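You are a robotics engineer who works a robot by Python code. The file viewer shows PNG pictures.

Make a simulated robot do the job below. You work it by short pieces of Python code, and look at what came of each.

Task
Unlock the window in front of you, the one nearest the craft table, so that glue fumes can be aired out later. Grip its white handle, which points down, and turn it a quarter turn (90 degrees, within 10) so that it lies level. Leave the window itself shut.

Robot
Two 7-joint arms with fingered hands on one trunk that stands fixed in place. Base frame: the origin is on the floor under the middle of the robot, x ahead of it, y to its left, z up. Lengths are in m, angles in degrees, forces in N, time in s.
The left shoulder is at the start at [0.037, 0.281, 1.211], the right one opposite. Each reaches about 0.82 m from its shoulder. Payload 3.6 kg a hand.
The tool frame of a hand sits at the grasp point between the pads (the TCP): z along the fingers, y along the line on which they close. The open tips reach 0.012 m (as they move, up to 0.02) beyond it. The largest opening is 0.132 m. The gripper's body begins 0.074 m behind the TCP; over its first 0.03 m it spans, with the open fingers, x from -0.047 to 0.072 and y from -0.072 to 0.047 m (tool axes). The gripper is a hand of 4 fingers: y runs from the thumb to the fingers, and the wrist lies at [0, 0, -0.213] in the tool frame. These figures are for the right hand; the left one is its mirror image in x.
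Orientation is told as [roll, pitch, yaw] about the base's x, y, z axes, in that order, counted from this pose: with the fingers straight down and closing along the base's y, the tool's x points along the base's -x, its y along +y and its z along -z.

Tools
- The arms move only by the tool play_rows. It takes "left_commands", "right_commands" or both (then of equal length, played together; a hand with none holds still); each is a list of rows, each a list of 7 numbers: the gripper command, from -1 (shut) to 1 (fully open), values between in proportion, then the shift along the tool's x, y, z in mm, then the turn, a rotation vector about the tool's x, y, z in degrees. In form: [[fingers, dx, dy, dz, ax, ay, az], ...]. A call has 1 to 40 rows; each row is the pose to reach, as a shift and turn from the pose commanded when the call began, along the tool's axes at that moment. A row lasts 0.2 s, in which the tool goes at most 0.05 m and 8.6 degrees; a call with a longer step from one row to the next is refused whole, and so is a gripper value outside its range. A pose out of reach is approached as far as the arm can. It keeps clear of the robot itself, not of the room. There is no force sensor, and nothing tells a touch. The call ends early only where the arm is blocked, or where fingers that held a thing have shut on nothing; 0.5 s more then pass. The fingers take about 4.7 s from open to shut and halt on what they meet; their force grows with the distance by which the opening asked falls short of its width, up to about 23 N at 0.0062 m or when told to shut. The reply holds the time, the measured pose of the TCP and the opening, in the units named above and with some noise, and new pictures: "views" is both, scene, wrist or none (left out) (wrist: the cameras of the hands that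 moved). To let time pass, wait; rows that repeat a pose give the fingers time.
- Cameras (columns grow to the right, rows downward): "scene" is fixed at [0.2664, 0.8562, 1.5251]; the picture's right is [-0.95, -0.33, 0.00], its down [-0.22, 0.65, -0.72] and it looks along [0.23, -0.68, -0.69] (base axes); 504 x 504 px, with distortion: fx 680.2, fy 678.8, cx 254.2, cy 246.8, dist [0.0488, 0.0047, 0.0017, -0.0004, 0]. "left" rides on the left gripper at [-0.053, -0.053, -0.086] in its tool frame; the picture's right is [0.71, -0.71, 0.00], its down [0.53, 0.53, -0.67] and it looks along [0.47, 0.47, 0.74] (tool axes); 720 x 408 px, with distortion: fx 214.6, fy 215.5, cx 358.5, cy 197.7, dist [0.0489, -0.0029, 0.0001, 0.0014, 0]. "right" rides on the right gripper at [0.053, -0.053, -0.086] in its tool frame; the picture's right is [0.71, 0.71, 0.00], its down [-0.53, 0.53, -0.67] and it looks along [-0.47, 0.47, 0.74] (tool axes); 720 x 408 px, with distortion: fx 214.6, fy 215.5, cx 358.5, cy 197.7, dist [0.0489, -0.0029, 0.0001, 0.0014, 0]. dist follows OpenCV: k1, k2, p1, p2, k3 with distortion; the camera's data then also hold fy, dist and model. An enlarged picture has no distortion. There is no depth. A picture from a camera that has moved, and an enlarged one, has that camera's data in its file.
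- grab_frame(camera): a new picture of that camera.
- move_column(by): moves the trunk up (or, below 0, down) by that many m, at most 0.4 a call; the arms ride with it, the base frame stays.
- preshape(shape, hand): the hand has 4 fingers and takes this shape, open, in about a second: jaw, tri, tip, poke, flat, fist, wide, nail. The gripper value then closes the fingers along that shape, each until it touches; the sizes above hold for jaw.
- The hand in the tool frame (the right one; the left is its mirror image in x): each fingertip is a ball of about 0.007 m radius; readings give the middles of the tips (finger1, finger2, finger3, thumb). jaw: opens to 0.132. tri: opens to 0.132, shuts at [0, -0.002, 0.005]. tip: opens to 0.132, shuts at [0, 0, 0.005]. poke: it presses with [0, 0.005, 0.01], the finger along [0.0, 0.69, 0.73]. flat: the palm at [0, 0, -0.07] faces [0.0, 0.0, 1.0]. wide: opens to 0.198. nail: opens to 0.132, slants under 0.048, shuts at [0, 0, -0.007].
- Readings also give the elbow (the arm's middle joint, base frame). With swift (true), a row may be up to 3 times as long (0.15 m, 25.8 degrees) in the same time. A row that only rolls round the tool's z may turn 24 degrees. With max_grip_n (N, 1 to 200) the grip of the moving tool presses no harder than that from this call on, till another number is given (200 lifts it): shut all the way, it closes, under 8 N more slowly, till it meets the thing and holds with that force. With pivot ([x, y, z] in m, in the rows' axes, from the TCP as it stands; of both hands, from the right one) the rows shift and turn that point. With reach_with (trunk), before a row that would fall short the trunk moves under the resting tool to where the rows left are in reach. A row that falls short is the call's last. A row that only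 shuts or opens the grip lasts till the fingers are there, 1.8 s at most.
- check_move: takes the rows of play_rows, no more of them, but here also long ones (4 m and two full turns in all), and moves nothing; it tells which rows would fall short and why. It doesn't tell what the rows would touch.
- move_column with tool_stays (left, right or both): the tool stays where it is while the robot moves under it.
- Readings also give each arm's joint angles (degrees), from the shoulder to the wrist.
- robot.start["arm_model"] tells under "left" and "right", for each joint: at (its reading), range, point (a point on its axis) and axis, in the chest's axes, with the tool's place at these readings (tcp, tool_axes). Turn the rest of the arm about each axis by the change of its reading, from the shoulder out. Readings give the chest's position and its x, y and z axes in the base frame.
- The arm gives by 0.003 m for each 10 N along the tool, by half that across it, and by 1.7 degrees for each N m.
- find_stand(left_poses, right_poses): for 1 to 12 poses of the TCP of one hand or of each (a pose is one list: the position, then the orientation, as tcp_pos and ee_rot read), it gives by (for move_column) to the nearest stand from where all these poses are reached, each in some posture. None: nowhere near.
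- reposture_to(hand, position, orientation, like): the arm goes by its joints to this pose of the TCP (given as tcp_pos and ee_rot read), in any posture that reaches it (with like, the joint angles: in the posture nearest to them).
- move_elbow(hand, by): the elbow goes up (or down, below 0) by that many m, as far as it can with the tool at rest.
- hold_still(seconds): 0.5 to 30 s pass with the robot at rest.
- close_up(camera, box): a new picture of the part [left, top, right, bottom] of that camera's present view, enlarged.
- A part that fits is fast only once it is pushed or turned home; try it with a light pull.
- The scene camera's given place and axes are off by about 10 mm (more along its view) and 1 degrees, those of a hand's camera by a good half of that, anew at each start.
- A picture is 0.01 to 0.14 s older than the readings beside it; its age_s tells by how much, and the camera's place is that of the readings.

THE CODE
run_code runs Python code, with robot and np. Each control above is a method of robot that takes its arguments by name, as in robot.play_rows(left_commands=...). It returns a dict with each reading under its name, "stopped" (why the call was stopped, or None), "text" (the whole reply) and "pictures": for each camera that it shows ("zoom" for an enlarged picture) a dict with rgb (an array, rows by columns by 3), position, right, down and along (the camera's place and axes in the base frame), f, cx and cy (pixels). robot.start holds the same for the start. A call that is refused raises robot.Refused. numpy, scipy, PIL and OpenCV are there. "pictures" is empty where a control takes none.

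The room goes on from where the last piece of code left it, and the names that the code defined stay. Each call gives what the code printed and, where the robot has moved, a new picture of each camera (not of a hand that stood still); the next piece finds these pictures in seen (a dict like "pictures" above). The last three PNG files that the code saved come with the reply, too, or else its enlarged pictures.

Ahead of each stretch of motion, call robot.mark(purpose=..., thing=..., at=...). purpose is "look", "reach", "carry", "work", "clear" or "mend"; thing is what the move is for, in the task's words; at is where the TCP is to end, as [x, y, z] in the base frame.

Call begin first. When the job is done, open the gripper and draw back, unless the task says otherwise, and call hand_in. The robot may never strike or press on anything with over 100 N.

Request:
begin()

```text
The code runs in /workdir/runs/start0.
clock: 0.0
left_tcp_pos: [0.3209, 0.4122, 1.1688]
left_ee_rot: [0.0, 0.0, 0.0]
left_finger_gap: 0.1319
left_shape: jaw
left_fingertips: [[-0.0727, 0.0, 0.0054], [0.0001, 0.0732, 0.0049], [0.0729, 0.0002, 0.0044], [0.0006, -0.0725, 0.0054]]
left_joint angles: [44.9, 92.4, -11.3, 118.9, -68.2, 113.0, -44.3]
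left_elbow: [0.12, 0.5834, 1.2603]
right_tcp_pos: [0.4177, 0.0243, 1.1893]
right_ee_rot: [0.0, 0.0, 0.0]
right_finger_gap: 0.132
right_shape: jaw
right_fingertips: [[0.0725, -0.0007, 0.0049], [0.0001, 0.0719, 0.0052], [-0.0718, 0.0006, 0.0045], [-0.0001, -0.0724, 0.0048]]
right_joint angles: [99.1, 16.1, -48.3, 75.4, 91.6, -115.2, -8.9]
right_elbow: [0.3493, -0.2276, 1.2791]
trunk travel left (down, up): [-0.481, 0.194]
chest position: [0.0035, 0.0018, 1.2033]
chest axes: [[0.9999, 0.0, -0.0142], [0.0, 1.0, -0.0001], [0.0142, 0.0001, 0.9999]]
at 0 s; pictures: scene, right, left
```

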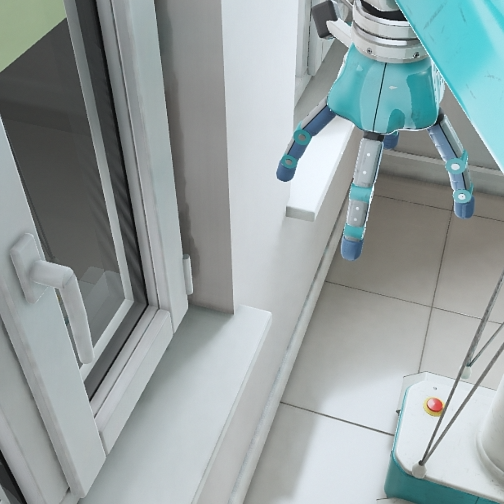

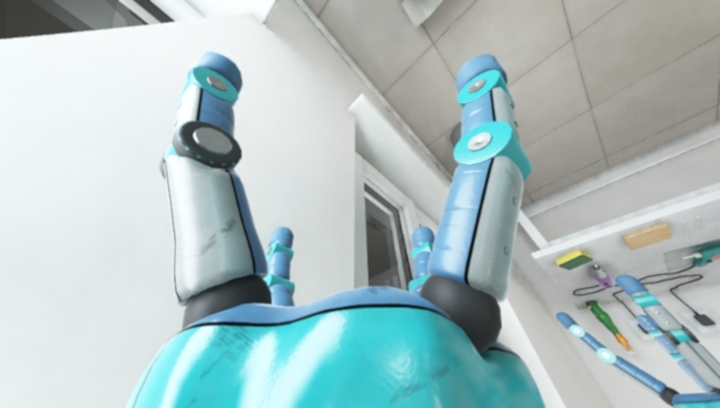

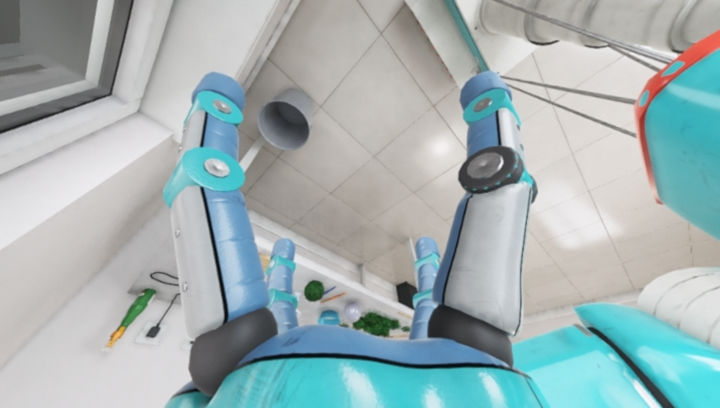

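```python
import json
print(robot.start.keys())
for k,p in robot.start['pictures'].items():
    print(k,{a:(b if a!='rgb' else b.shape) for a,b in p.items()})
print(json.dumps(robot.start['arm_model']))
from PIL import Image
z=robot.close_up(camera='scene',box=[0,210,168,378])
Image.fromarray(z['pictures']['zoom']['rgb']).save('z1.png')
print({a:(b if a!='rgb' else b.shape) for a,b in z['pictures']['zoom'].items()})
z1=z['pictures']['zoom']
Image.fromarray(robot.start['pictures']['scene']['rgb']).resize((1260,1260),Image.LANCZOS).save('s.png')
```

```text
dict_keys(['stopped', 'text', 'clock', 'left_tcp_pos', 'left_ee_rot', 'left_finger_gap', 'left_shape', 'left_fingertips', 'left_joint angles', 'left_elbow', 'right_tcp_pos', 'right_ee_rot', 'right_finger_gap', 'right_shape', 'right_fingertips', 'right_joint angles', 'right_elbow', 'trunk travel left (down, up)', 'chest position', 'chest axes', 'pictures', 'arm_model'])
scene {'position': array([0.2664, 0.8562, 1.5251]), 'right': array([-0.9456, -0.3253,  0.    ]), 'down': array([-0.2249,  0.6538, -0.7225]), 'along': array([ 0.235 , -0.6832, -0.6914]), 'f': 680.2, 'cx': 254.2, 'cy': 246.8, 'fy': 678.8, 'dist': array([ 0.0488,  0.0047,  0.0017, -0.0004,  0.    ]), 'model': 'radial', 'age_s': 0.041, 'rgb': (504, 504, 3)}
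right {'position': array([ 0.3649, -0.029 ,  1.275 ]), 'right': array([-0.7064,  0.7078,  0.0009]), 'down': array([0.5273, 0.5254, 0.6677]), 'along': array([ 0.4722,  0.4721, -0.7444]), 'f': 214.6, 'cx': 358.5, 'cy': 197.7, 'fy': 215.5, 'dist': array([ 0.0489, -0.0029,  0.0001,  0.0014,  0.    ]), 'model': 'radial', 'age_s': 0.018, 'rgb': (408, 720, 3)}
left {'position': array([0.3755, 0.3575, 1.2543]), 'right': array([-7.069e-01, -7.073e-01, -1.000e-04]), 'down': array([-0.526 ,  0.5257,  0.6685]), 'along': array([-0.4728,  0.4726, -0.7437]), 'f': 214.6, 'cx': 358.5, 'cy': 197.7, 'fy': 215.5, 'dist': array([ 0.0489, -0.0029,  0.0001,  0.0014,  0.    ]), 'model': 'radial', 'age_s': 0.022, 'rgb': (408, 720, 3)}
{"left": {"at": [44.92, 92.4, -11.28, 118.93, -68.17, 113.0, -44.29], "range": [[-66.0, 170.0], [-23.0, 147.0], [-147.0, 147.0], [2.0, 144.0], [-164.0, 164.0], [-115.0, 115.0], [-172.0, 172.0]], "point": [[0.019, 0.2145, 0.0015], [0.0332, 0.2808, 0.0071], [0.0501, 0.3723, 0.0177], [0.1136, 0.5794, 0.0576], [0.1886, 0.5407, 0.1047], [0.3133, 0.4116, 0.183], [0.3141, 0.4116, 0.128]], "axis": [[0.0002, -0.9553, -0.2956], [0.7076, -0.2087, 0.6751], [-0.1802, -0.9771, -0.1132], [0.5316, 0.0001, -0.847], [-0.6372, 0.6589, -0.3999], [0.7157, 0.6984, 0.0103], [-0.0144, -0.0001, 0.9999]], "slides": [false, false, false, false, false, false, false], "tcp": [0.3164, 0.4116, -0.0299], "tool_axes": [[-0.9999, -0.0001, -0.0144], [-0.0002, 1.0, 0.0001], [0.0144, 0.0001, -0.9999]]}, "right": {"at": [99.06, 16.12, -48.35, 75.39, 91.58, -115.2, -8.91], "range": [[-66.0, 170.0], [-23.0, 147.0], [-147.0, 147.0], [2.0, 144.0], [-164.0, 164.0], [-115.0, 115.0], [-172.0, 172.0]], "point": [[0.019, -0.2147, 0.0015], [0.0389, -0.2758, 0.0237], [0.1313, -0.2698, 0.0374], [0.3434, -0.2293, 0.081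], [0.3845, -0.1518, 0.1215], [0.4108, 0.0233, 0.2053], [0.4116, 0.0233, 0.1503]], "axis": [[-0.0002, -0.9554, 0.2955], [0.1582, -0.2918, -0.9433], [0.9872, 0.0643, 0.1457], [-0.1061, -0.4162, 0.903], [0.1341, 0.8939, 0.4278], [0.9878, -0.155, 0.0141], [0.0143, 0.0, -0.9999]], "slides": [false, false, false, false, false, false, false], "tcp": [0.4138, 0.0233, -0.0076], "tool_axes": [[-0.9999, 0.0001, -0.0143], [0.0001, 1.0, 0.0], [0.0143, 0.0, -0.9999]]}}
{'position': array([0.2664, 0.8562, 1.5251]), 'right': array([-0.9456, -0.3253,  0.    ]), 'down': array([-0.2249,  0.6538, -0.7225]), 'along': array([ 0.235 , -0.6832, -0.6914]), 'f': 2043.4, 'cx': 760.0, 'cy': 110.5, 'age_s': 0.041, 'rgb': (504, 504, 3)}
at 0 s; pictures: z1.png, s.png
```

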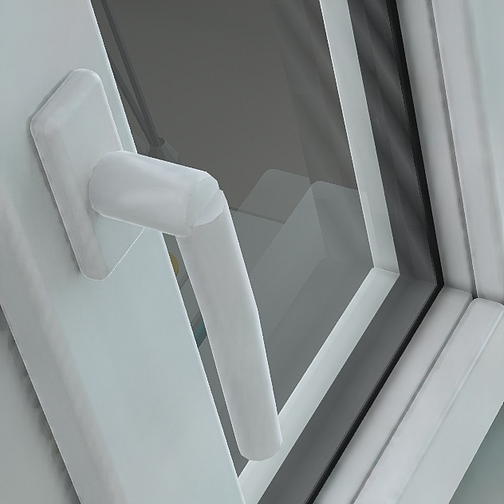

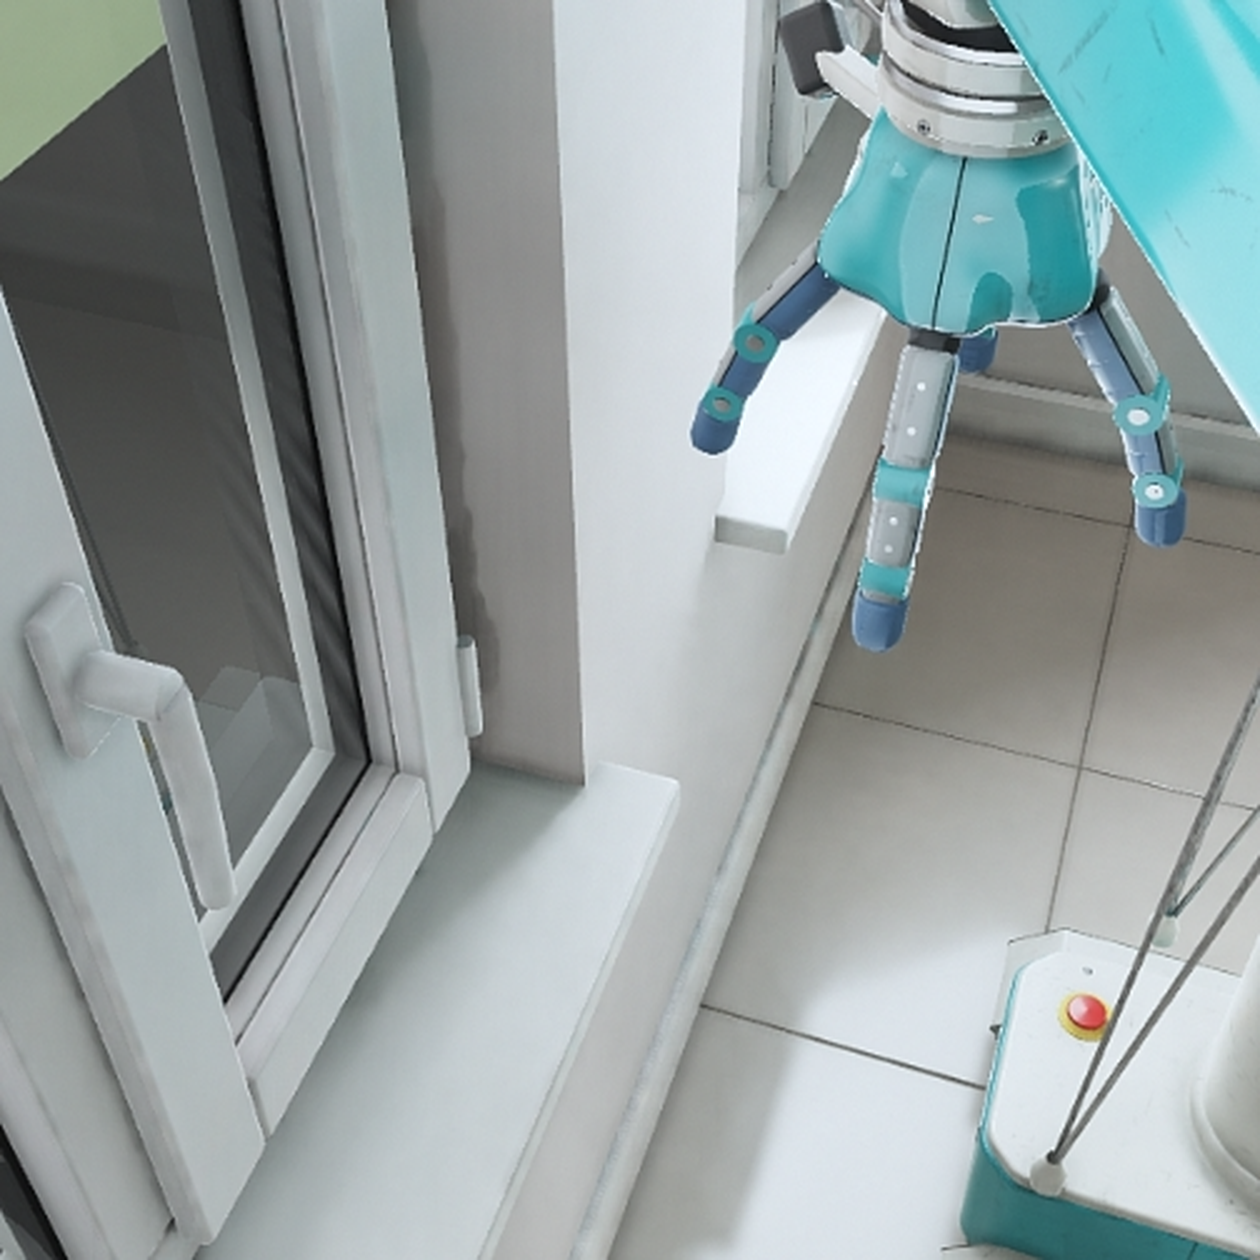

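```python
P=robot.start['pictures']
Image.fromarray(P['right']['rgb']).resize((1440,816),Image.LANCZOS).save('r.png')
Image.fromarray(P['left']['rgb']).resize((1440,816),Image.LANCZOS).save('l.png')
z=robot.close_up(camera='right',box=[320,80,480,320])
z2=z['pictures']['zoom']
Image.fromarray(z2['rgb']).save('z2.png')
print({a:(b if a!='rgb' else b.shape) for a,b in z2.items()})
```

```text
{'position': array([ 0.3649, -0.029 ,  1.275 ]), 'right': array([-0.7064,  0.7078,  0.0009]), 'down': array([0.5273, 0.5254, 0.6677]), 'along': array([ 0.4722,  0.4721, -0.7444]), 'f': 375.2, 'cx': 289.1, 'cy': 201.8, 'age_s': 0.018, 'rgb': (411, 720, 3)}
at 0 s; pictures: r.png, l.png, z2.png
```

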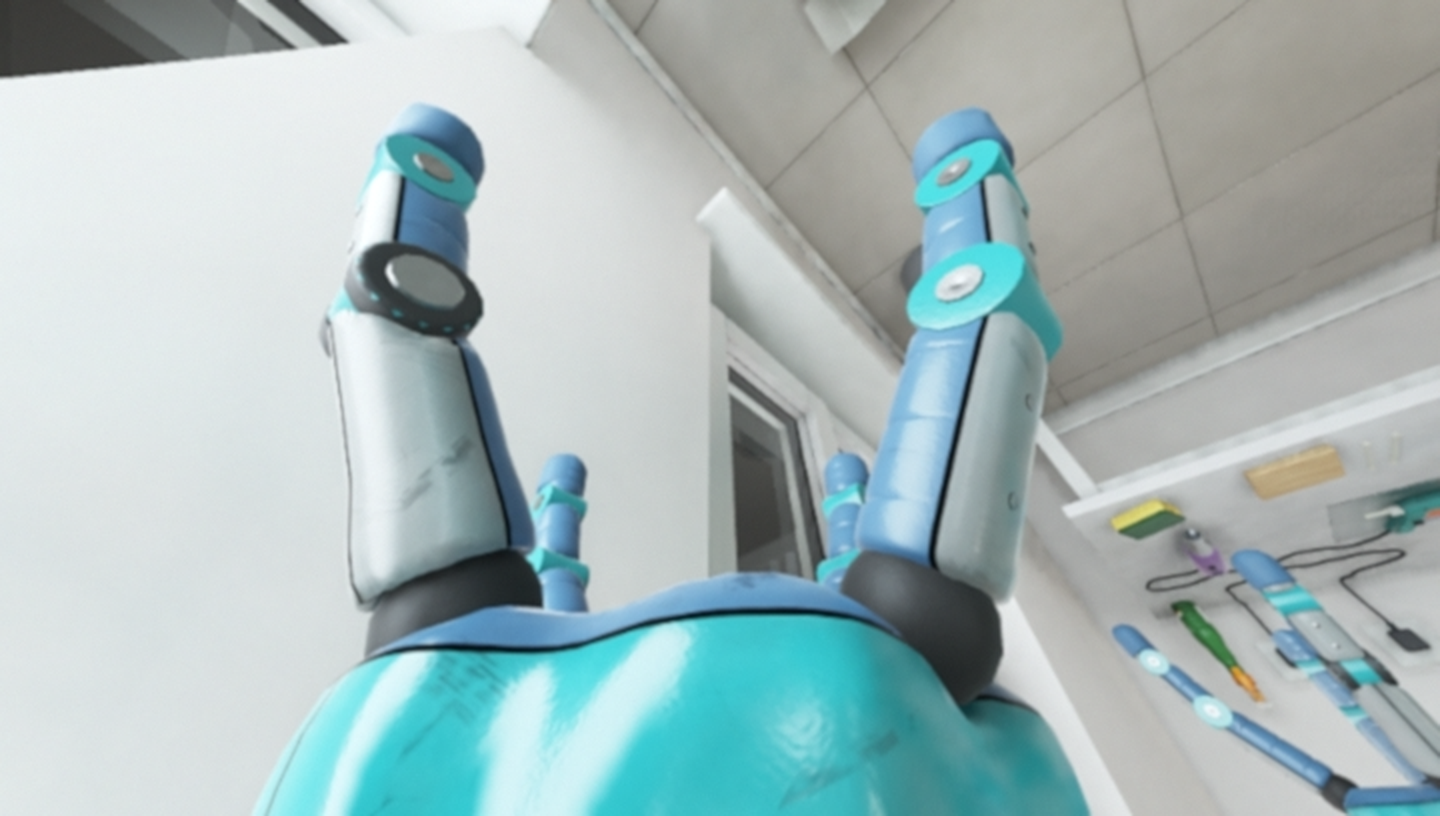

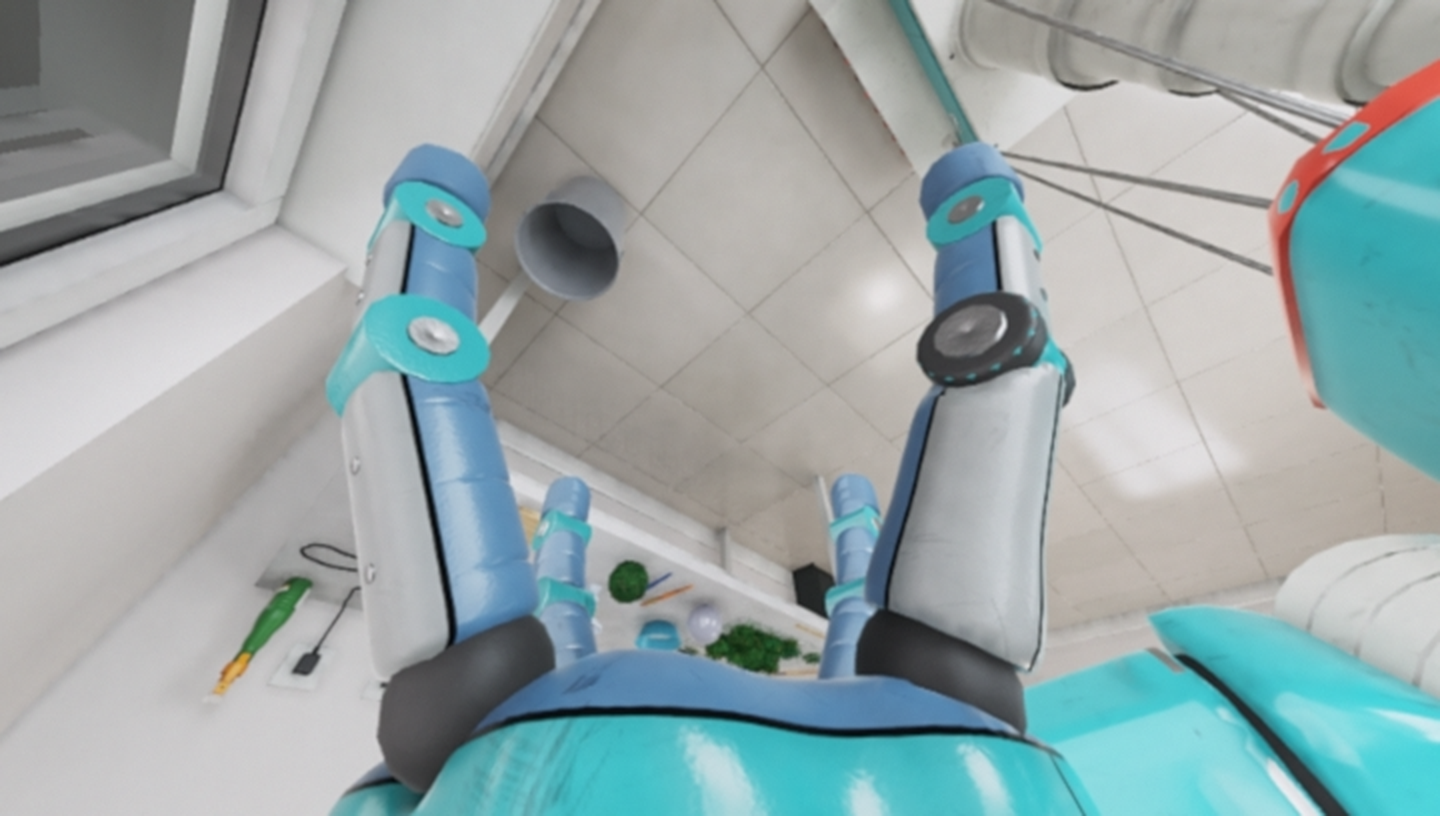

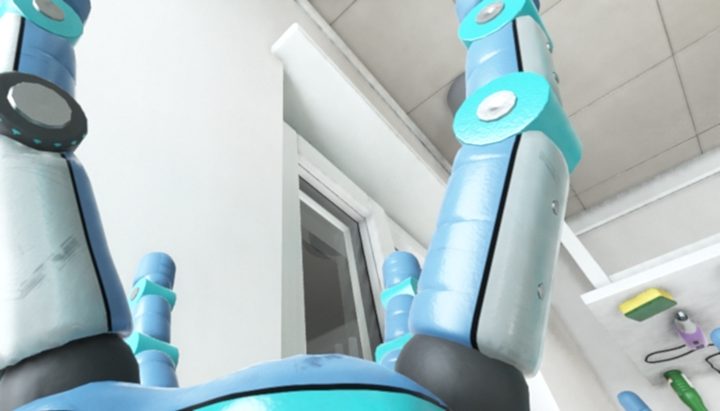

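```python
import cv2
def ray(p,u,v):
    f=p['f'];fy=p.get('fy',f)
    if 'dist' in p:
        K=np.array([[f,0,p['cx']],[0,fy,p['cy']],[0,0,1]])
        x,y=cv2.undistortPointsIter(np.array([[[u,v]]],float),K,np.array(p['dist']),None,None,(3,100,1e-9))[0,0]
    else: x,y=(u-p['cx'])/f,(v-p['cy'])/fy
    d=np.array(p['along'])+x*np.array(p['right'])+y*np.array(p['down'])
    return np.array(p['position']),d/np.linalg.norm(d)
def proj(p,X):
    d=np.array(X)-p['position']; c=np.array([d@p['right'],d@p['down'],d@p['along']])
    f=p['f'];fy=p.get('fy',f)
    K=np.array([[f,0,p['cx']],[0,fy,p['cy']],[0,0,1]])
    return cv2.projectPoints(c[None],np.zeros(3),np.zeros(3),K,np.array(p.get('dist',np.zeros(5))))[0][0,0]
def tri(*rs):
    A=np.zeros((3,3));b=np.zeros(3)
    for o,d in rs:
        M=np.eye(3)-np.outer(d,d);A+=M;b+=M@o
    X=np.linalg.solve(A,b)
    return X,[float(np.linalg.norm(np.cross(X-o,d))) for o,d in rs]
def hit(r,ax,val):
    o,d=r;return o+d*(val-o[ax])/d[ax]
np.set_printoptions(precision=4,suppress=True)
S,R,L=P['scene'],P['right'],P['left']
s=lambda u,v:ray(S,(u+.5)/2.5-.5,(v+.5)/2.5-.5)
r=lambda u,v:ray(R,(u+.5)/2-.5,(v+.5)/2-.5)
l=lambda u,v:ray(L,(u+.5)/2-.5,(v+.5)/2-.5)
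print('sill corner',tri(s(678,783),r(724,188)))
print('sill/wall corner',tri(s(603,762),r(697,217)))
print('reveal corner',tri(s(585,785),r(711,236)))
print('2nd sill',tri(s(716,518),r(503,29)), tri(s(786,532),r(529,44)))
for z in (0.78,0.8,0.82):
    print(z,[hit(s(*q),2,z) for q in [(678,783),(480,1255),(585,785),(603,762),(475,765),(205,1255)]])
print('floor lines',[hit(s(*q),2,0) for q in [(815,705),(1082,768),(1260,810),(1130,527),(1048,930),(703,1007),(980,1087),(620,1255)]])
print('tips',[ (proj(S,np.array(robot.start['left_tcp_pos'])+np.array(t)*[-1,1,-1])+.5)*2.5 for t in robot.start['left_fingertips']])
```

```text
sill corner (array([0.4925, 0.113 , 0.6233]), [0.001235621737107292, 0.0012356217371073466])
sill/wall corner (array([0.548 , 0.1126, 0.6245]), [0.0011203600884122501, 0.0011203600884125147])
reveal corner (array([0.5501, 0.1441, 0.6339]), [0.0015465439090331119, 0.0015465439090330821])
2nd sill (array([ 0.5571, -0.1824,  0.6114]), [0.0034313209161718175, 0.0034313209161715504]) (array([ 0.5116, -0.1456,  0.6525]), [0.02704604122733159, 0.0270460412273315])
0.78 [array([0.4522, 0.2423, 0.78  ]), array([0.4506, 0.5378, 0.78  ]), array([0.5022, 0.2611, 0.78  ]), array([0.4984, 0.2412, 0.78  ]), array([0.5679, 0.2675, 0.78  ]), array([0.5682, 0.5773, 0.78  ])]
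0.8 [array([0.4472, 0.2588, 0.8   ]), array([0.4457, 0.5463, 0.8   ]), array([0.4959, 0.2771, 0.8   ]), array([0.4922, 0.2577, 0.8   ]), array([0.5598, 0.2833, 0.8   ]), array([0.5601, 0.5848, 0.8   ])]
0.82 [array([0.4422, 0.2752, 0.82  ]), array([0.4407, 0.5549, 0.82  ]), array([0.4896, 0.293 , 0.82  ]), array([0.4859, 0.2742, 0.82  ]), array([0.5517, 0.2991, 0.82  ]), array([0.552 , 0.5923, 0.82  ])]
floor lines [array([ 0.5262, -0.5753,  0.    ]), array([ 0.2022, -0.5791,  0.    ]), array([ 0.0006, -0.5817, -0.    ]), array([ 0.2044, -1.0413,  0.    ]), array([ 0.2034, -0.3326,  0.    ]), array([ 0.5274, -0.117 , -0.    ]), array([ 0.2378, -0.1192,  0.    ]), array([0.5208, 0.1626, 0.    ])]
tips [array([707.1673, 450.7766]), array([864.9795, 639.0558]), array([1140.4293,  539.5361]), array([960.7271, 373.9841])]
at 0 s; pictures: none, as the robot has not moved
```

```python
zs=0.625
print([hit(s(*q),2,zs) for q in [(678,783),(480,1255),(585,785),(603,762),(475,765),(205,1255)]])
print('left',[hit(l(*q),2,zs) for q in [(278,223),(346,266),(345,5),(555,0),(480,140)]])
for x in (0.60,0.61,0.62):
    print(x,'sash',[hit(s(*q),0,x) for q in [(470,770),(435,835),(266,1140),(210,1243),(422,778),(251,1083),(0,285),(0,720),(385,0)]])
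zz=lambda u,v:ray(z1,u,v)
for x in (0.595,0.605): print('neck base',hit(zz(110,183),0,x))
for x in (0.54,0.55,0.56): print('neck end',hit(zz(200,200),0,x),'tip',hit(zz(262,447),0,x))
z=robot.close_up(camera='scene',box=[0,225,90,315]);z3=z['pictures']['zoom']
Image.fromarray(z3['rgb']).resize((1008,1008),Image.LANCZOS).save('z3.png')
z=robot.close_up(camera='scene',box=[0,364,140,504]);z4=z['pictures']['zoom']
Image.fromarray(z4['rgb']).resize((1008,1008),Image.LANCZOS).save('z4.png')
z=robot.close_up(camera='scene',box=[135,230,285,380]);z5=z['pictures']['zoom']
Image.fromarray(z5['rgb']).resize((1008,1008),Image.LANCZOS).save('z5.png')
```

```text
[array([0.4908, 0.1146, 0.625 ]), array([0.4889, 0.4716, 0.625 ]), array([0.5513, 0.1373, 0.625 ]), array([0.5466, 0.1133, 0.625 ]), array([0.6306, 0.145 , 0.625 ]), array([0.631 , 0.5193, 0.625 ])]
left [array([0.6403, 0.9641, 0.625 ]), array([0.5585, 0.9691, 0.625 ]), array([0.6419, 0.646 , 0.625 ]), array([0.4932, 0.4834, 0.625 ]), array([0.4937, 0.664 , 0.625 ])]
0.6 sash [array([0.6   , 0.2123, 0.7039]), array([0.6   , 0.2673, 0.7029]), array([0.6   , 0.4839, 0.7043]), array([0.6   , 0.5423, 0.7034]), array([0.6   , 0.274 , 0.7637]), array([0.6   , 0.4831, 0.7587]), array([0.6   , 0.4907, 1.2333]), array([0.6   , 0.5513, 1.0973]), array([0.6  , 0.217, 1.21 ])]
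0.61 sash [array([0.61  , 0.193 , 0.6793]), array([0.61  , 0.2496, 0.6782]), array([0.61  , 0.4728, 0.6797]), array([0.61  , 0.5329, 0.6787]), array([0.61  , 0.2566, 0.7408]), array([0.61  , 0.4719, 0.7357]), array([0.61  , 0.4797, 1.2246]), array([0.61  , 0.5421, 1.0845]), array([0.61  , 0.1979, 1.2006])]
0.62 sash [array([0.62  , 0.1737, 0.6547]), array([0.62  , 0.232 , 0.6536]), array([0.62  , 0.4616, 0.6551]), array([0.62  , 0.5235, 0.6541]), array([0.62  , 0.2391, 0.718 ]), array([0.62  , 0.4607, 0.7127]), array([0.62  , 0.4688, 1.2158]), array([0.62  , 0.533 , 1.0717]), array([0.62  , 0.1787, 1.1911])]
neck base [0.595  0.5097 1.0787]
neck base [0.605  0.4992 1.0651]
neck end [0.54   0.5368 1.1166] tip [0.54   0.5393 1.0076]
neck end [0.55   0.5251 1.1017] tip [0.55   0.5277 0.9887]
neck end [0.56   0.5134 1.0868] tip [0.56   0.5161 0.9697]
at 0 s; pictures: z3.png, z4.png, z5.png
```

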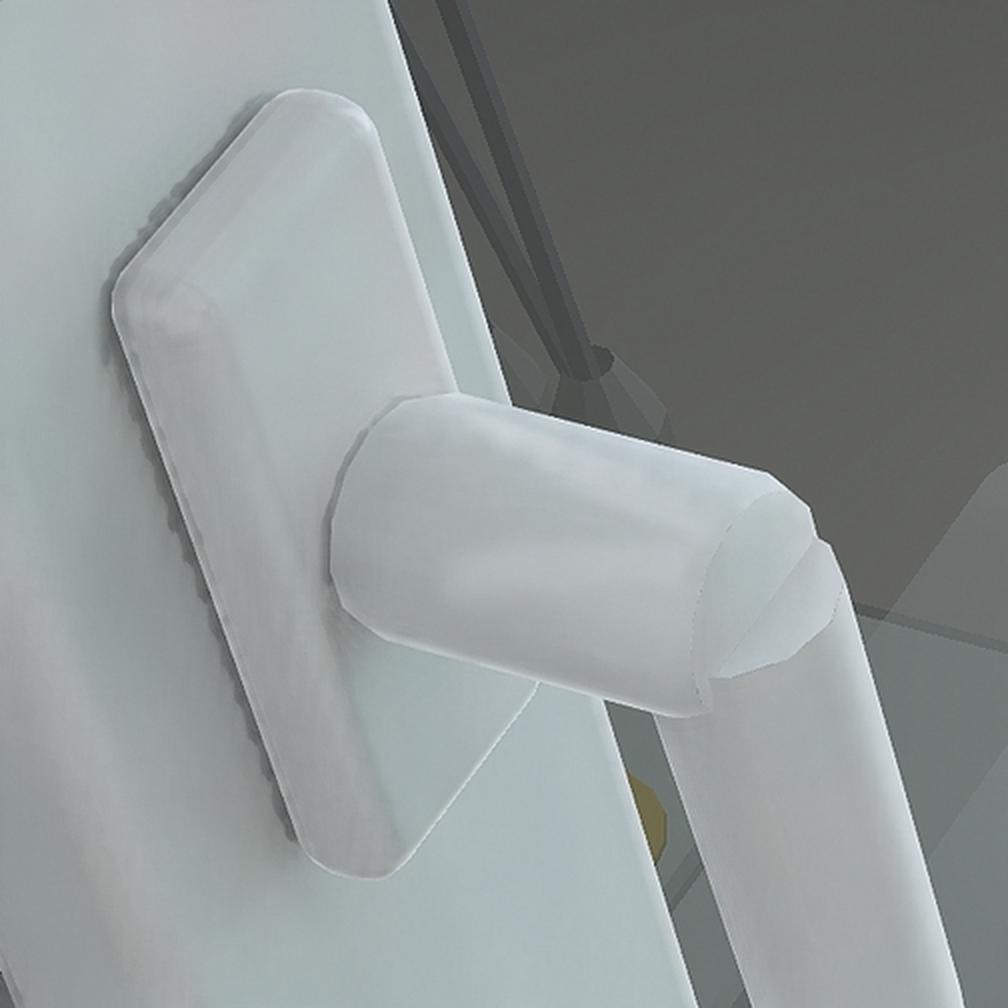

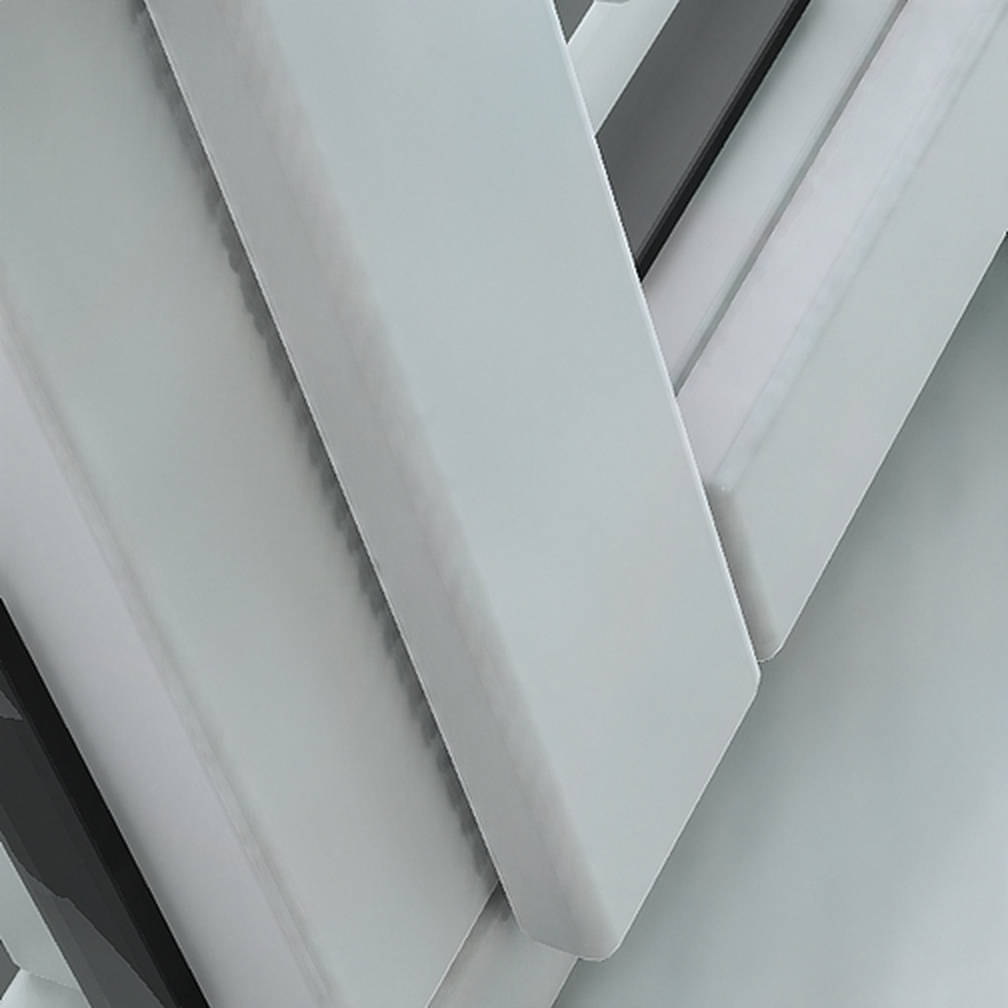

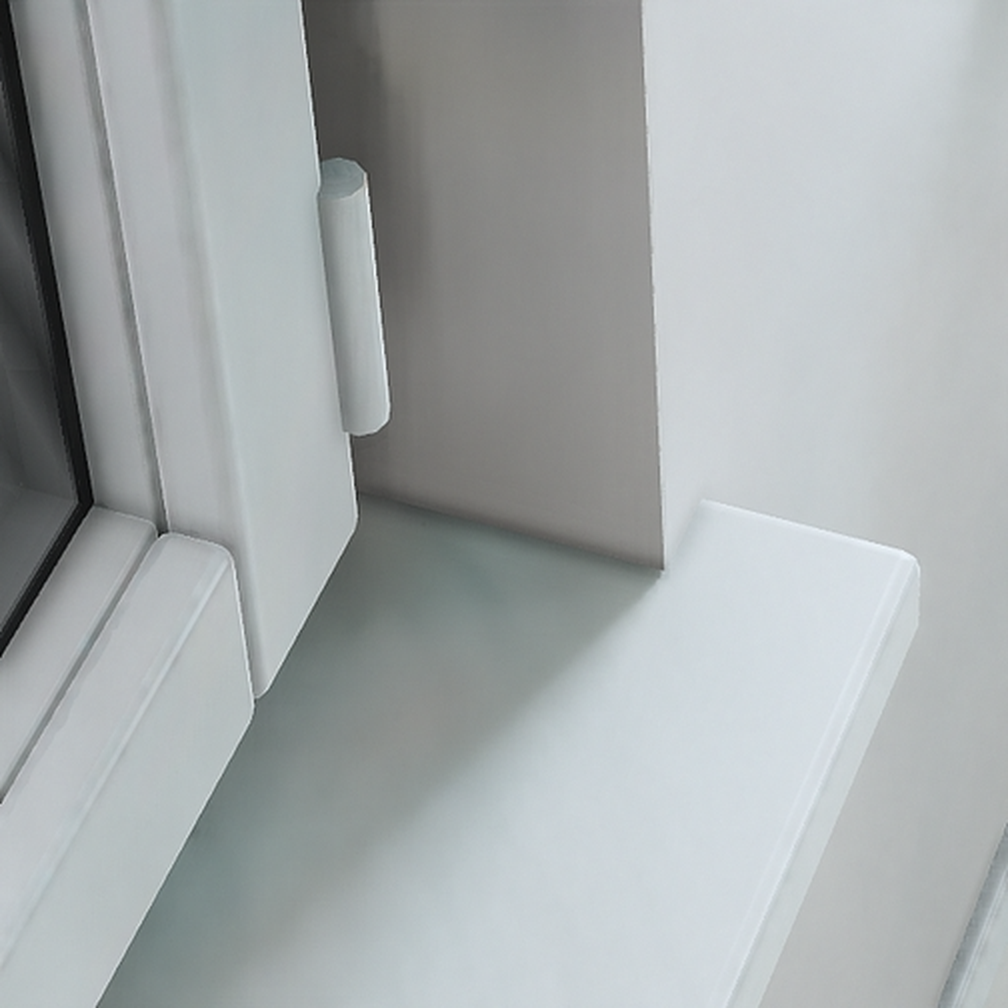

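```python
from scipy.spatial.transform import Rotation as Ro
R0=np.diag([-1.,1,-1])
def Rof(e): return Ro.from_euler('xyz',e,degrees=True).as_matrix()@R0
def eof(M): return Ro.from_matrix(M@R0.T).as_euler('xyz',degrees=True)
def Rx(a): return Ro.from_euler('x',a,degrees=True).as_matrix()
def row(g,p,M,p0,M0):
    return [float(g)]+list(map(float,M0.T@(np.array(p)-p0)*1000))+list(map(float,Ro.from_matrix(M0.T@M).as_rotvec(degrees=True)))
p0=np.array(robot.start['left_tcp_pos']);M0=Rof(robot.start['left_ee_rot'])
Mf=Rof([0,-90,0])
piv=np.array([0.575,0.499,1.065])
for a in (45,-45):
    Mg=Rx(a)@Mf
    print(a,'cam offset',Mg@[-.053,-.053,-.086])
    pre=np.array([0.485,0.499,0.982])
    rv=Ro.from_matrix(M0.T@Mg).as_rotvec()
    rows=[row(1,p0+(pre-p0)*t,M0@Ro.from_rotvec(rv*t).as_matrix(),p0,M0) for t in np.linspace(0,1,15)[1:]]
    rows+=[row(1,pre+[0.045*k,0,0],Mg,p0,M0) for k in (1,2)]
    rows+=[row(1,piv+Rx(-b)@[0,0,-0.083],Rx(-b)@Mg,p0,M0) for b in np.linspace(0,90,13)[1:]]
    print(robot.check_move(left_commands=rows)['text'])
```

```text
45 cam offset [-0.086 -0.075  0.   ]
every row is in reach
left fingertips at the last pose, as now bent (base frame): [[0.579, 0.467, 1.117], [0.579, 0.467, 1.014], [0.579, 0.364, 1.014], [0.579, 0.364, 1.117]]
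-45 cam offset [-0.086  0.     0.075]
every row is in reach
left fingertips at the last pose, as now bent (base frame): [[0.579, 0.467, 1.014], [0.579, 0.364, 1.014], [0.579, 0.364, 1.117], [0.579, 0.467, 1.117]]
at 0 s; pictures: scene
```

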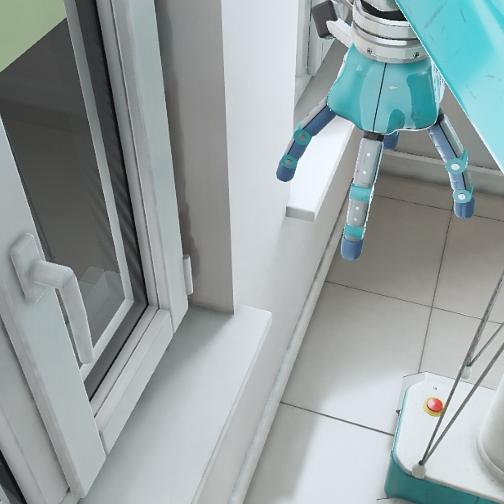

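```python
def prof(n,ramp=3):
    w=np.array([min(1,(i+0.7)/ramp,(n-i-0.3)/ramp) for i in range(n)]);return np.cumsum(w)/w.sum()
Mg=Rx(45)@Mf
pre=np.array([0.49,0.499,0.984])
rv=Ro.from_matrix(M0.T@Mg).as_rotvec()
ts=prof(15);print(np.degrees(np.linalg.norm(rv))*np.diff(np.r_[0,ts]).max())
rows=[row(1,p0+(pre-p0)*t,M0@Ro.from_rotvec(rv*t).as_matrix(),p0,M0) for t in ts]
robot.mark(purpose='reach',thing='white window handle',at=[0.573,0.499,0.984])
o=robot.play_rows(left_commands=rows,views='none')
print(o['text'])
pc,Mc=pre.copy(),Mg.copy()
```

```text
7.937182106302375
clock: 4.1
left_tcp_pos: [0.4891, 0.4997, 0.9849]
left_ee_rot: [89.9, -45.1, -90.0]
left_finger_gap: 0.1319
left_shape: jaw
left_fingertips: [[-0.0727, 0.0, 0.0054], [0.0001, 0.0732, 0.0049], [0.0729, 0.0002, 0.0044], [0.0006, -0.0725, 0.0054]]
left_joint angles: [-11.8, 41.6, 8.1, 107.9, -157.8, 7.1, -114.5]
left_elbow: [-0.0136, 0.4946, 0.9755]
right_tcp_pos: [0.4175, 0.0241, 1.189]
right_ee_rot: [0.0, 0.1, 0.0]
right_finger_gap: 0.132
right_shape: jaw
right_fingertips: [[0.0725, -0.0007, 0.0049], [0.0001, 0.0719, 0.0052], [-0.0718, 0.0006, 0.0045], [-0.0001, -0.0724, 0.0048]]
right_joint angles: [99.0, 16.1, -48.3, 75.4, 91.6, -115.2, -8.9]
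right_elbow: [0.3493, -0.2276, 1.2791]
left joints allow a turn about the tool's z of: [60.0, -360.0]
trunk travel left (down, up): [-0.481, 0.194]
chest position: [0.0034, 0.0018, 1.2029]
chest axes: [[0.9999, -0.0001, -0.0142], [0.0001, 1.0, -0.0001], [0.0142, 0.0001, 0.9999]]
at 4 s; pictures: scene, left
```

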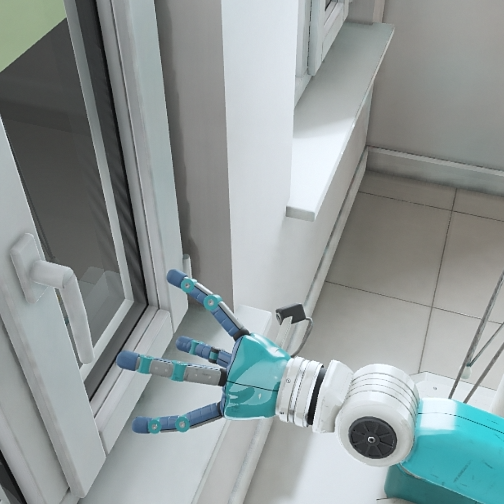

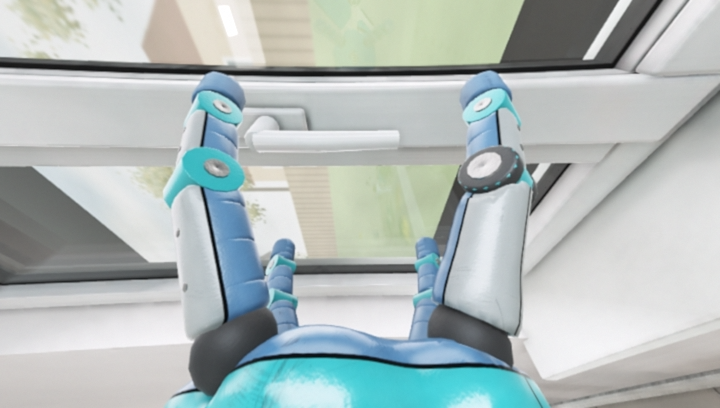

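```python
L1=seen['left'];S1=seen['scene']
z=robot.close_up(camera='left',box=[230,80,420,185]);z6=z['pictures']['zoom']
print({a:(b if a!='rgb' else b.shape) for a,b in z6.items()})
im=Image.fromarray(z6['rgb']);im.resize((im.width*2,im.height*2),Image.LANCZOS).save('z6.png')
z=robot.close_up(camera='scene',box=[0,220,230,450]);z7=z['pictures']['zoom']
im=Image.fromarray(z7['rgb']);im.resize((im.width*2,im.height*2),Image.LANCZOS).save('z7.png')
im=Image.fromarray(L1['rgb']);im.resize((im.width*2,im.height*2),Image.LANCZOS).save('l1.png')
```

```text
{'position': array([0.4032, 0.4233, 0.9843]), 'right': array([-0.0013,  0.0011, -1.    ]), 'down': array([-0.6666,  0.7454,  0.0017]), 'along': array([ 0.7454,  0.6666, -0.0003]), 'f': 822.5, 'cx': 485.6, 'cy': 450.9, 'age_s': 0.028, 'rgb': (411, 720, 3)}
at 4 s; pictures: z6.png, z7.png, l1.png
```

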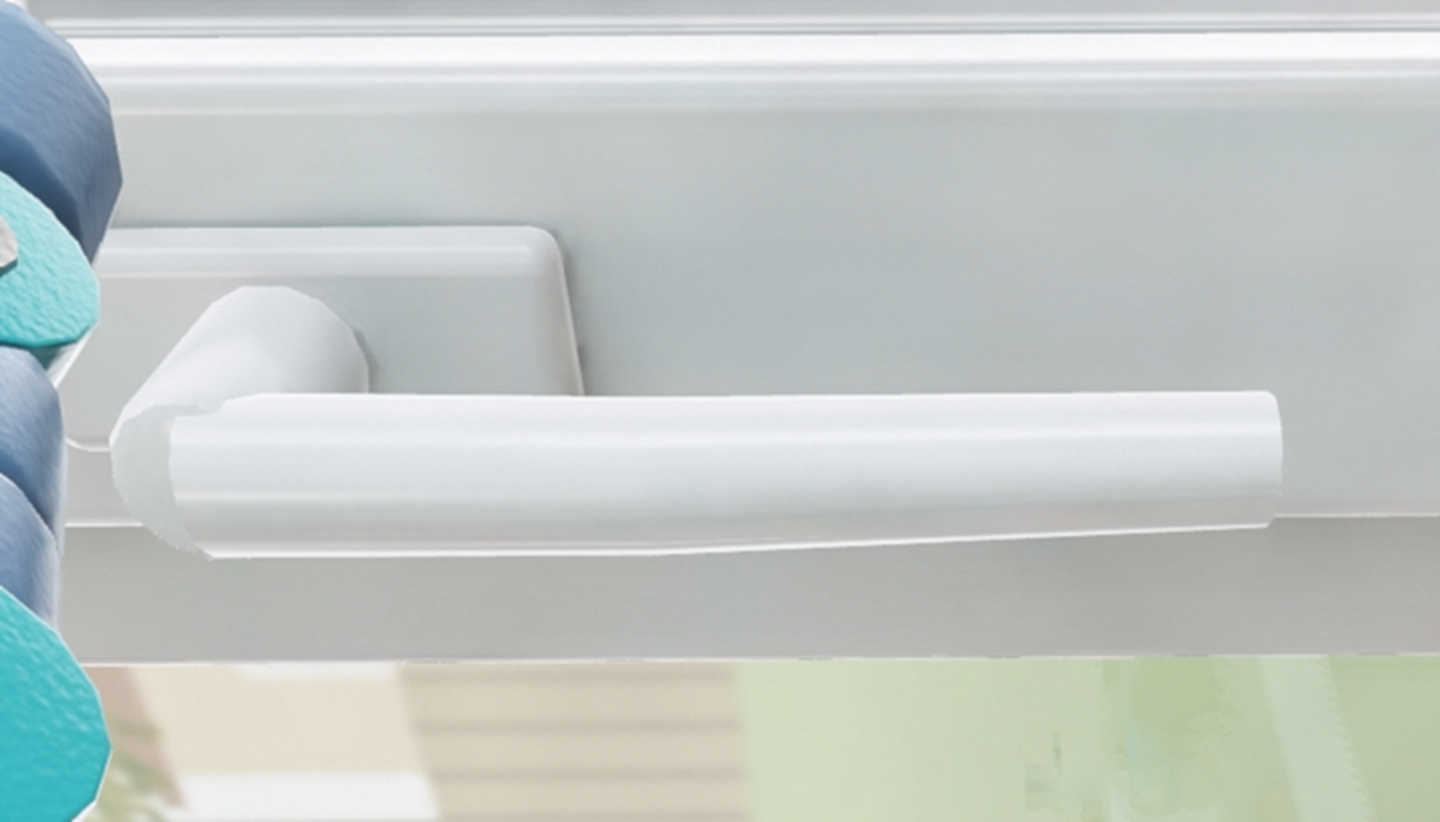

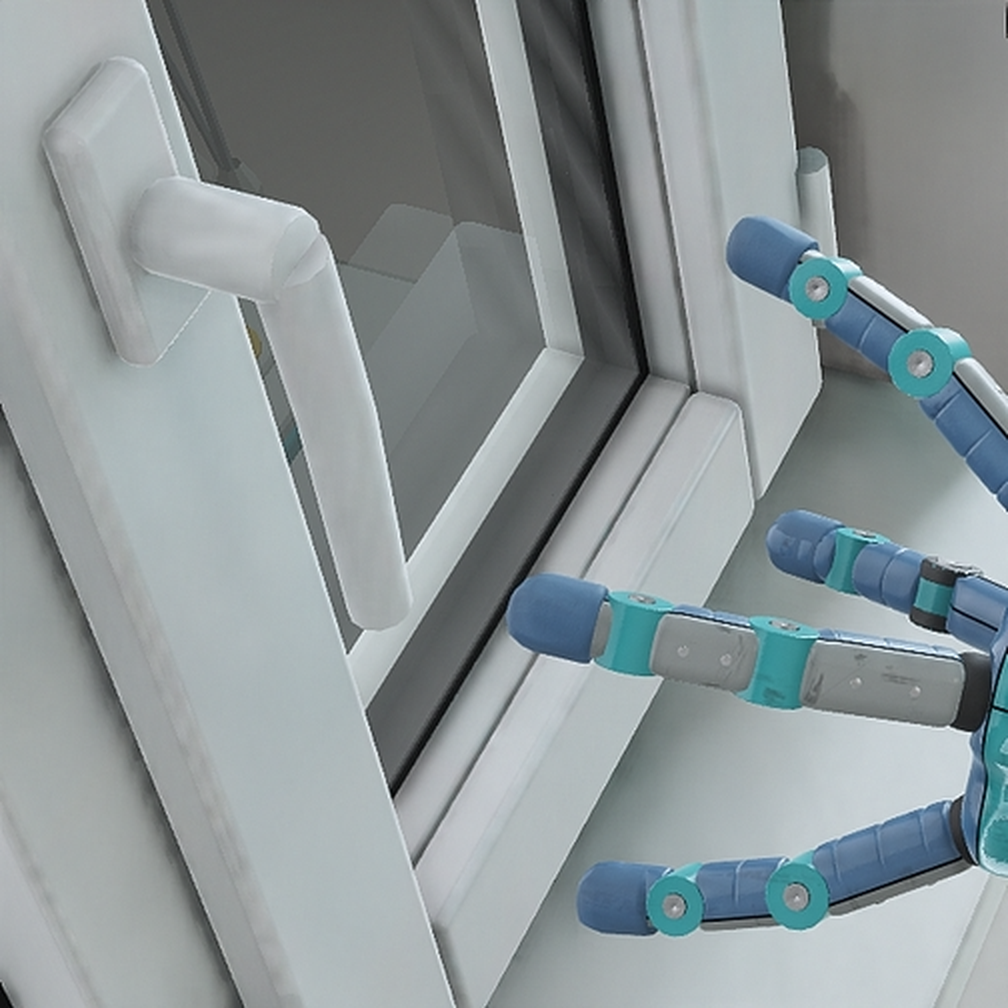

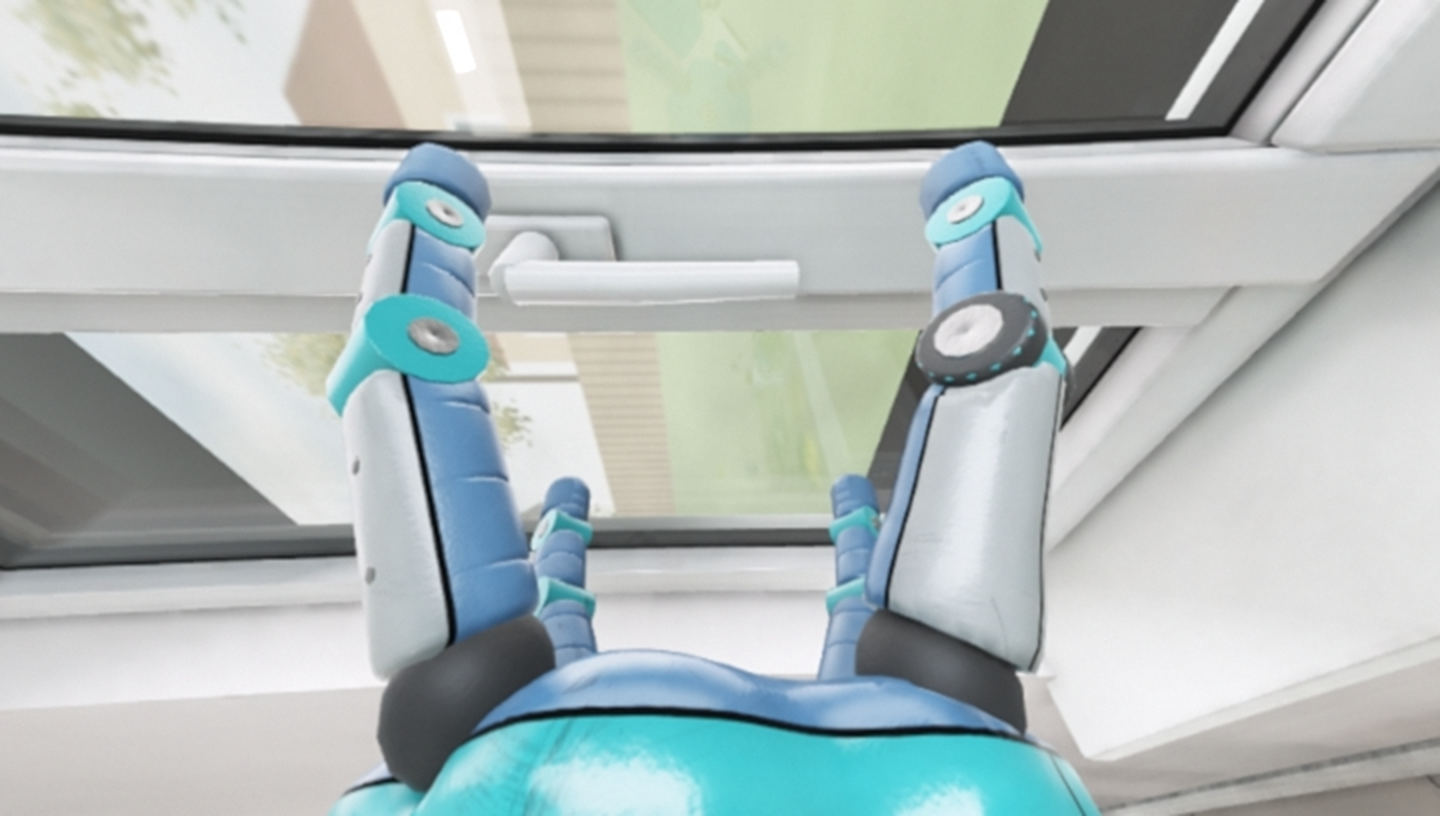

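```python
from scipy.optimize import least_squares
h=lambda u,v:((u+.5)/2-.5,(v+.5)/2-.5)
print('neck end',tri(ray(z3,*h(762,600)),ray(z6,*h(185,478))))
print('neck base',tri(ray(z3,*h(415,517)),ray(z6,*h(287,355))))
print('tip',tri(ray(z7,*h(381,605)),ray(z6,*h(1272,458))))
pm=np.array(o['left_tcp_pos']);Mm=Rof(o['left_ee_rot']);tips=np.array(o['left_fingertips'])
def adj(p,d):
    A=np.array([p['right'],p['down'],p['along']]).T
    B=A@Ro.from_rotvec(d[3:]).as_matrix()
    q=dict(p);q['position']=p['position']+A@d[:3];q['right'],q['down'],q['along']=B.T
    return q
W=lambda t:pm+Mm@np.array(t)
def res(x,show=False):
    ds,dl=x[:6],x[6:12];r1,zz1,w1,r2,zz2,w2=x[12:18]
    py,pz,xe,xb,xt,zt,xs,ys,zb,xg,yg,zg=x[18:30];C=x[30:33];D=x[33:36]
    e=list(ds[:3]/[.008,.008,.014])+list(ds[3:]/np.radians(.8))+list(dl[:3]/.005)+list(dl[3:]/np.radians(.55))
    def ob(p,d,X,uv,sg):
        r_=(proj(adj(p,d),X)-h(*uv))*2
        if show:print(uv,r_)
        e.extend(r_/sg)
    for t,a,b in zip(tips,[(755,247),(540,612),(605,897),(791,541)],[(432,177),(568,497),(853,494),(977,175)]):
        ob(z7,ds,W(t),a,6);ob(L1,dl,W(t),b,np.array([3,6]))
    for t,a in [([-r1,w1,zz1],(817,288)),([-r2,w2,zz2],(921,363)),([r1,w1,zz1],(674,906)),([r2,w2,zz2],(797,894)),([-w1,r1,zz1],(640,600)),([-w2,r2,zz2],(783,625)),([-w1,-r1,zz1],(862,534))]: ob(z7,ds,W(t),a,3)
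    for t,a in [([-r1,-w1,zz1],(444,211)),([-r2,-w2,zz2],(434,335)),([-w1,-r1,zz1],(965,209)),([-w2,-r2,zz2],(970,330)),([-w1,r1,zz1],(543,528)),([r1,-w1,zz1],(877,522))]: ob(L1,dl,W(t),a,3)
    ob(z3,ds,[xe,py,pz],(762,600),10);ob(z6,dl,[xe,py,pz],(200,478),12)
    ob(z3,ds,[xb,py,pz],(415,517),10);ob(z6,dl,[xb,py,pz],(287,355),8)
    ob(z7,ds,[xt,py,zt],(381,605),4);ob(z6,dl,[xt,py,zt],(1270,458),5)
    ob(z4,ds,[xs,ys,zb],(612,958),8);ob(L1,dl,[xs,ys,zb],(1317,283),3)
    ob(z4,ds,[xs,yg,zb],(765,660),8);ob(z4,ds,[xs,yg,zg],(715,490),8);ob(L1,dl,[xs,yg,zg],(1305,150),5)
    ob(z5,ds,[xs,xg,zb],(256,703),6)
    ob(L,dl,C,(278,223),2);ob(L1,dl,C,(1050,551),6)
    ob(L,dl,D,(346,266),2);ob(L1,dl,D,(1055,674),3)
    e.append((C[2]-D[2])/.001);e.append((C[1]-D[1])/.002)
    return np.array(e)
x0=np.r_[np.zeros(12),.07,-.012,.01,.06,-.04,.012,.5,1.065,.57,.605,.57,.945,.615,.53,.66,.24,.47,.72,.64,.964,.625,.558,.969,.625]
f=least_squares(res,x0,x_scale=.01);res(f.x,True)
sd=np.sqrt(np.diag(np.linalg.inv(f.jac.T@f.jac)))
print(f.cost);print(f.x[:12]);print(f.x[12:18]);print(f.x[18:]);print(sd[18:])
```

```text
neck end (array([0.5669, 0.5058, 1.071 ]), [0.0024773569992959116, 0.0024773569992959303])
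neck base (array([0.5995, 0.5062, 1.0701]), [0.0024917982068603348, 0.002491798206860356])
tip (array([0.5693, 0.5056, 0.9524]), [0.0014607536253602072, 0.0014607536253603741])
(755, 247) [ 1.988  -6.0174]
(432, 177) [5.0462 3.3598]
(540, 612) [-1.7299  1.6288]
(568, 497) [-0.0444 -0.8139]
(605, 897) [2.4772 6.5764]
(853, 494) [5.4952 0.0366]
(791, 541) [3.1461 0.6354]
(977, 175) [-3.8347  1.7817]
(817, 288) [-0.2615  0.8454]
(921, 363) [-2.3964  1.747 ]
(674, 906) [-0.1012 -2.3434]
(797, 894) [-1.5996 -0.2583]
(640, 600) [ 1.5006 -0.3544]
(783, 625) [ 1.0828 -0.5833]
(862, 534) [-0.0908  0.0847]
(444, 211) [-2.6854  1.6136]
(434, 335) [-2.2036  1.0862]
(965, 209) [-0.1627 -2.8333]
(970, 330) [-0.1834 -0.1795]
(543, 528) [ 3.4322 -2.3211]
(877, 522) [2.396  0.1748]
(762, 600) [-2.3683  4.9727]
(200, 478) [0.2918 3.9763]
(415, 517) [-0.8227 -4.2771]
(287, 355) [0.0799 3.9994]
(381, 605) [1.8213 0.4855]
(1270, 458) [-0.4872 -2.6477]
(612, 958) [-5.6898 -1.1248]
(1317, 283) [ 0.4091 -0.3378]
(765, 660) [ 3.2598 -0.3605]
(715, 490) [2.402  1.0416]
(1305, 150) [-0.717   1.0043]
(256, 703) [0.0798 0.0435]
(278, 223) [-1.6544 -1.3396]
(1050, 551) [-30.576   40.3065]
(346, 266) [-0.1926 -2.1278]
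(1055, 674) [ 6.5417 -1.3141]
54.65940183238959
[-0.0054  0.0054  0.0315 -0.0059 -0.0026  0.0022  0.0014 -0.0009 -0.0003
 -0.0063  0.      0.0093]
[ 0.0666 -0.0123  0.0065  0.0567 -0.038   0.0074]
[0.507  1.0653 0.5656 0.5966 0.569  0.9499 0.6073 0.5365 0.688  0.2686
 0.4775 0.7452 0.6427 0.9654 0.6168 0.5595 0.9679 0.6177]
[0.0006 0.0009 0.0012 0.0013 0.0012 0.0007 0.0022 0.0014 0.0034 0.0028
 0.0013 0.0031 0.0073 0.0175 0.0132 0.0056 0.0176 0.0132]
at 4 s; pictures: none, as the robot has not moved
```

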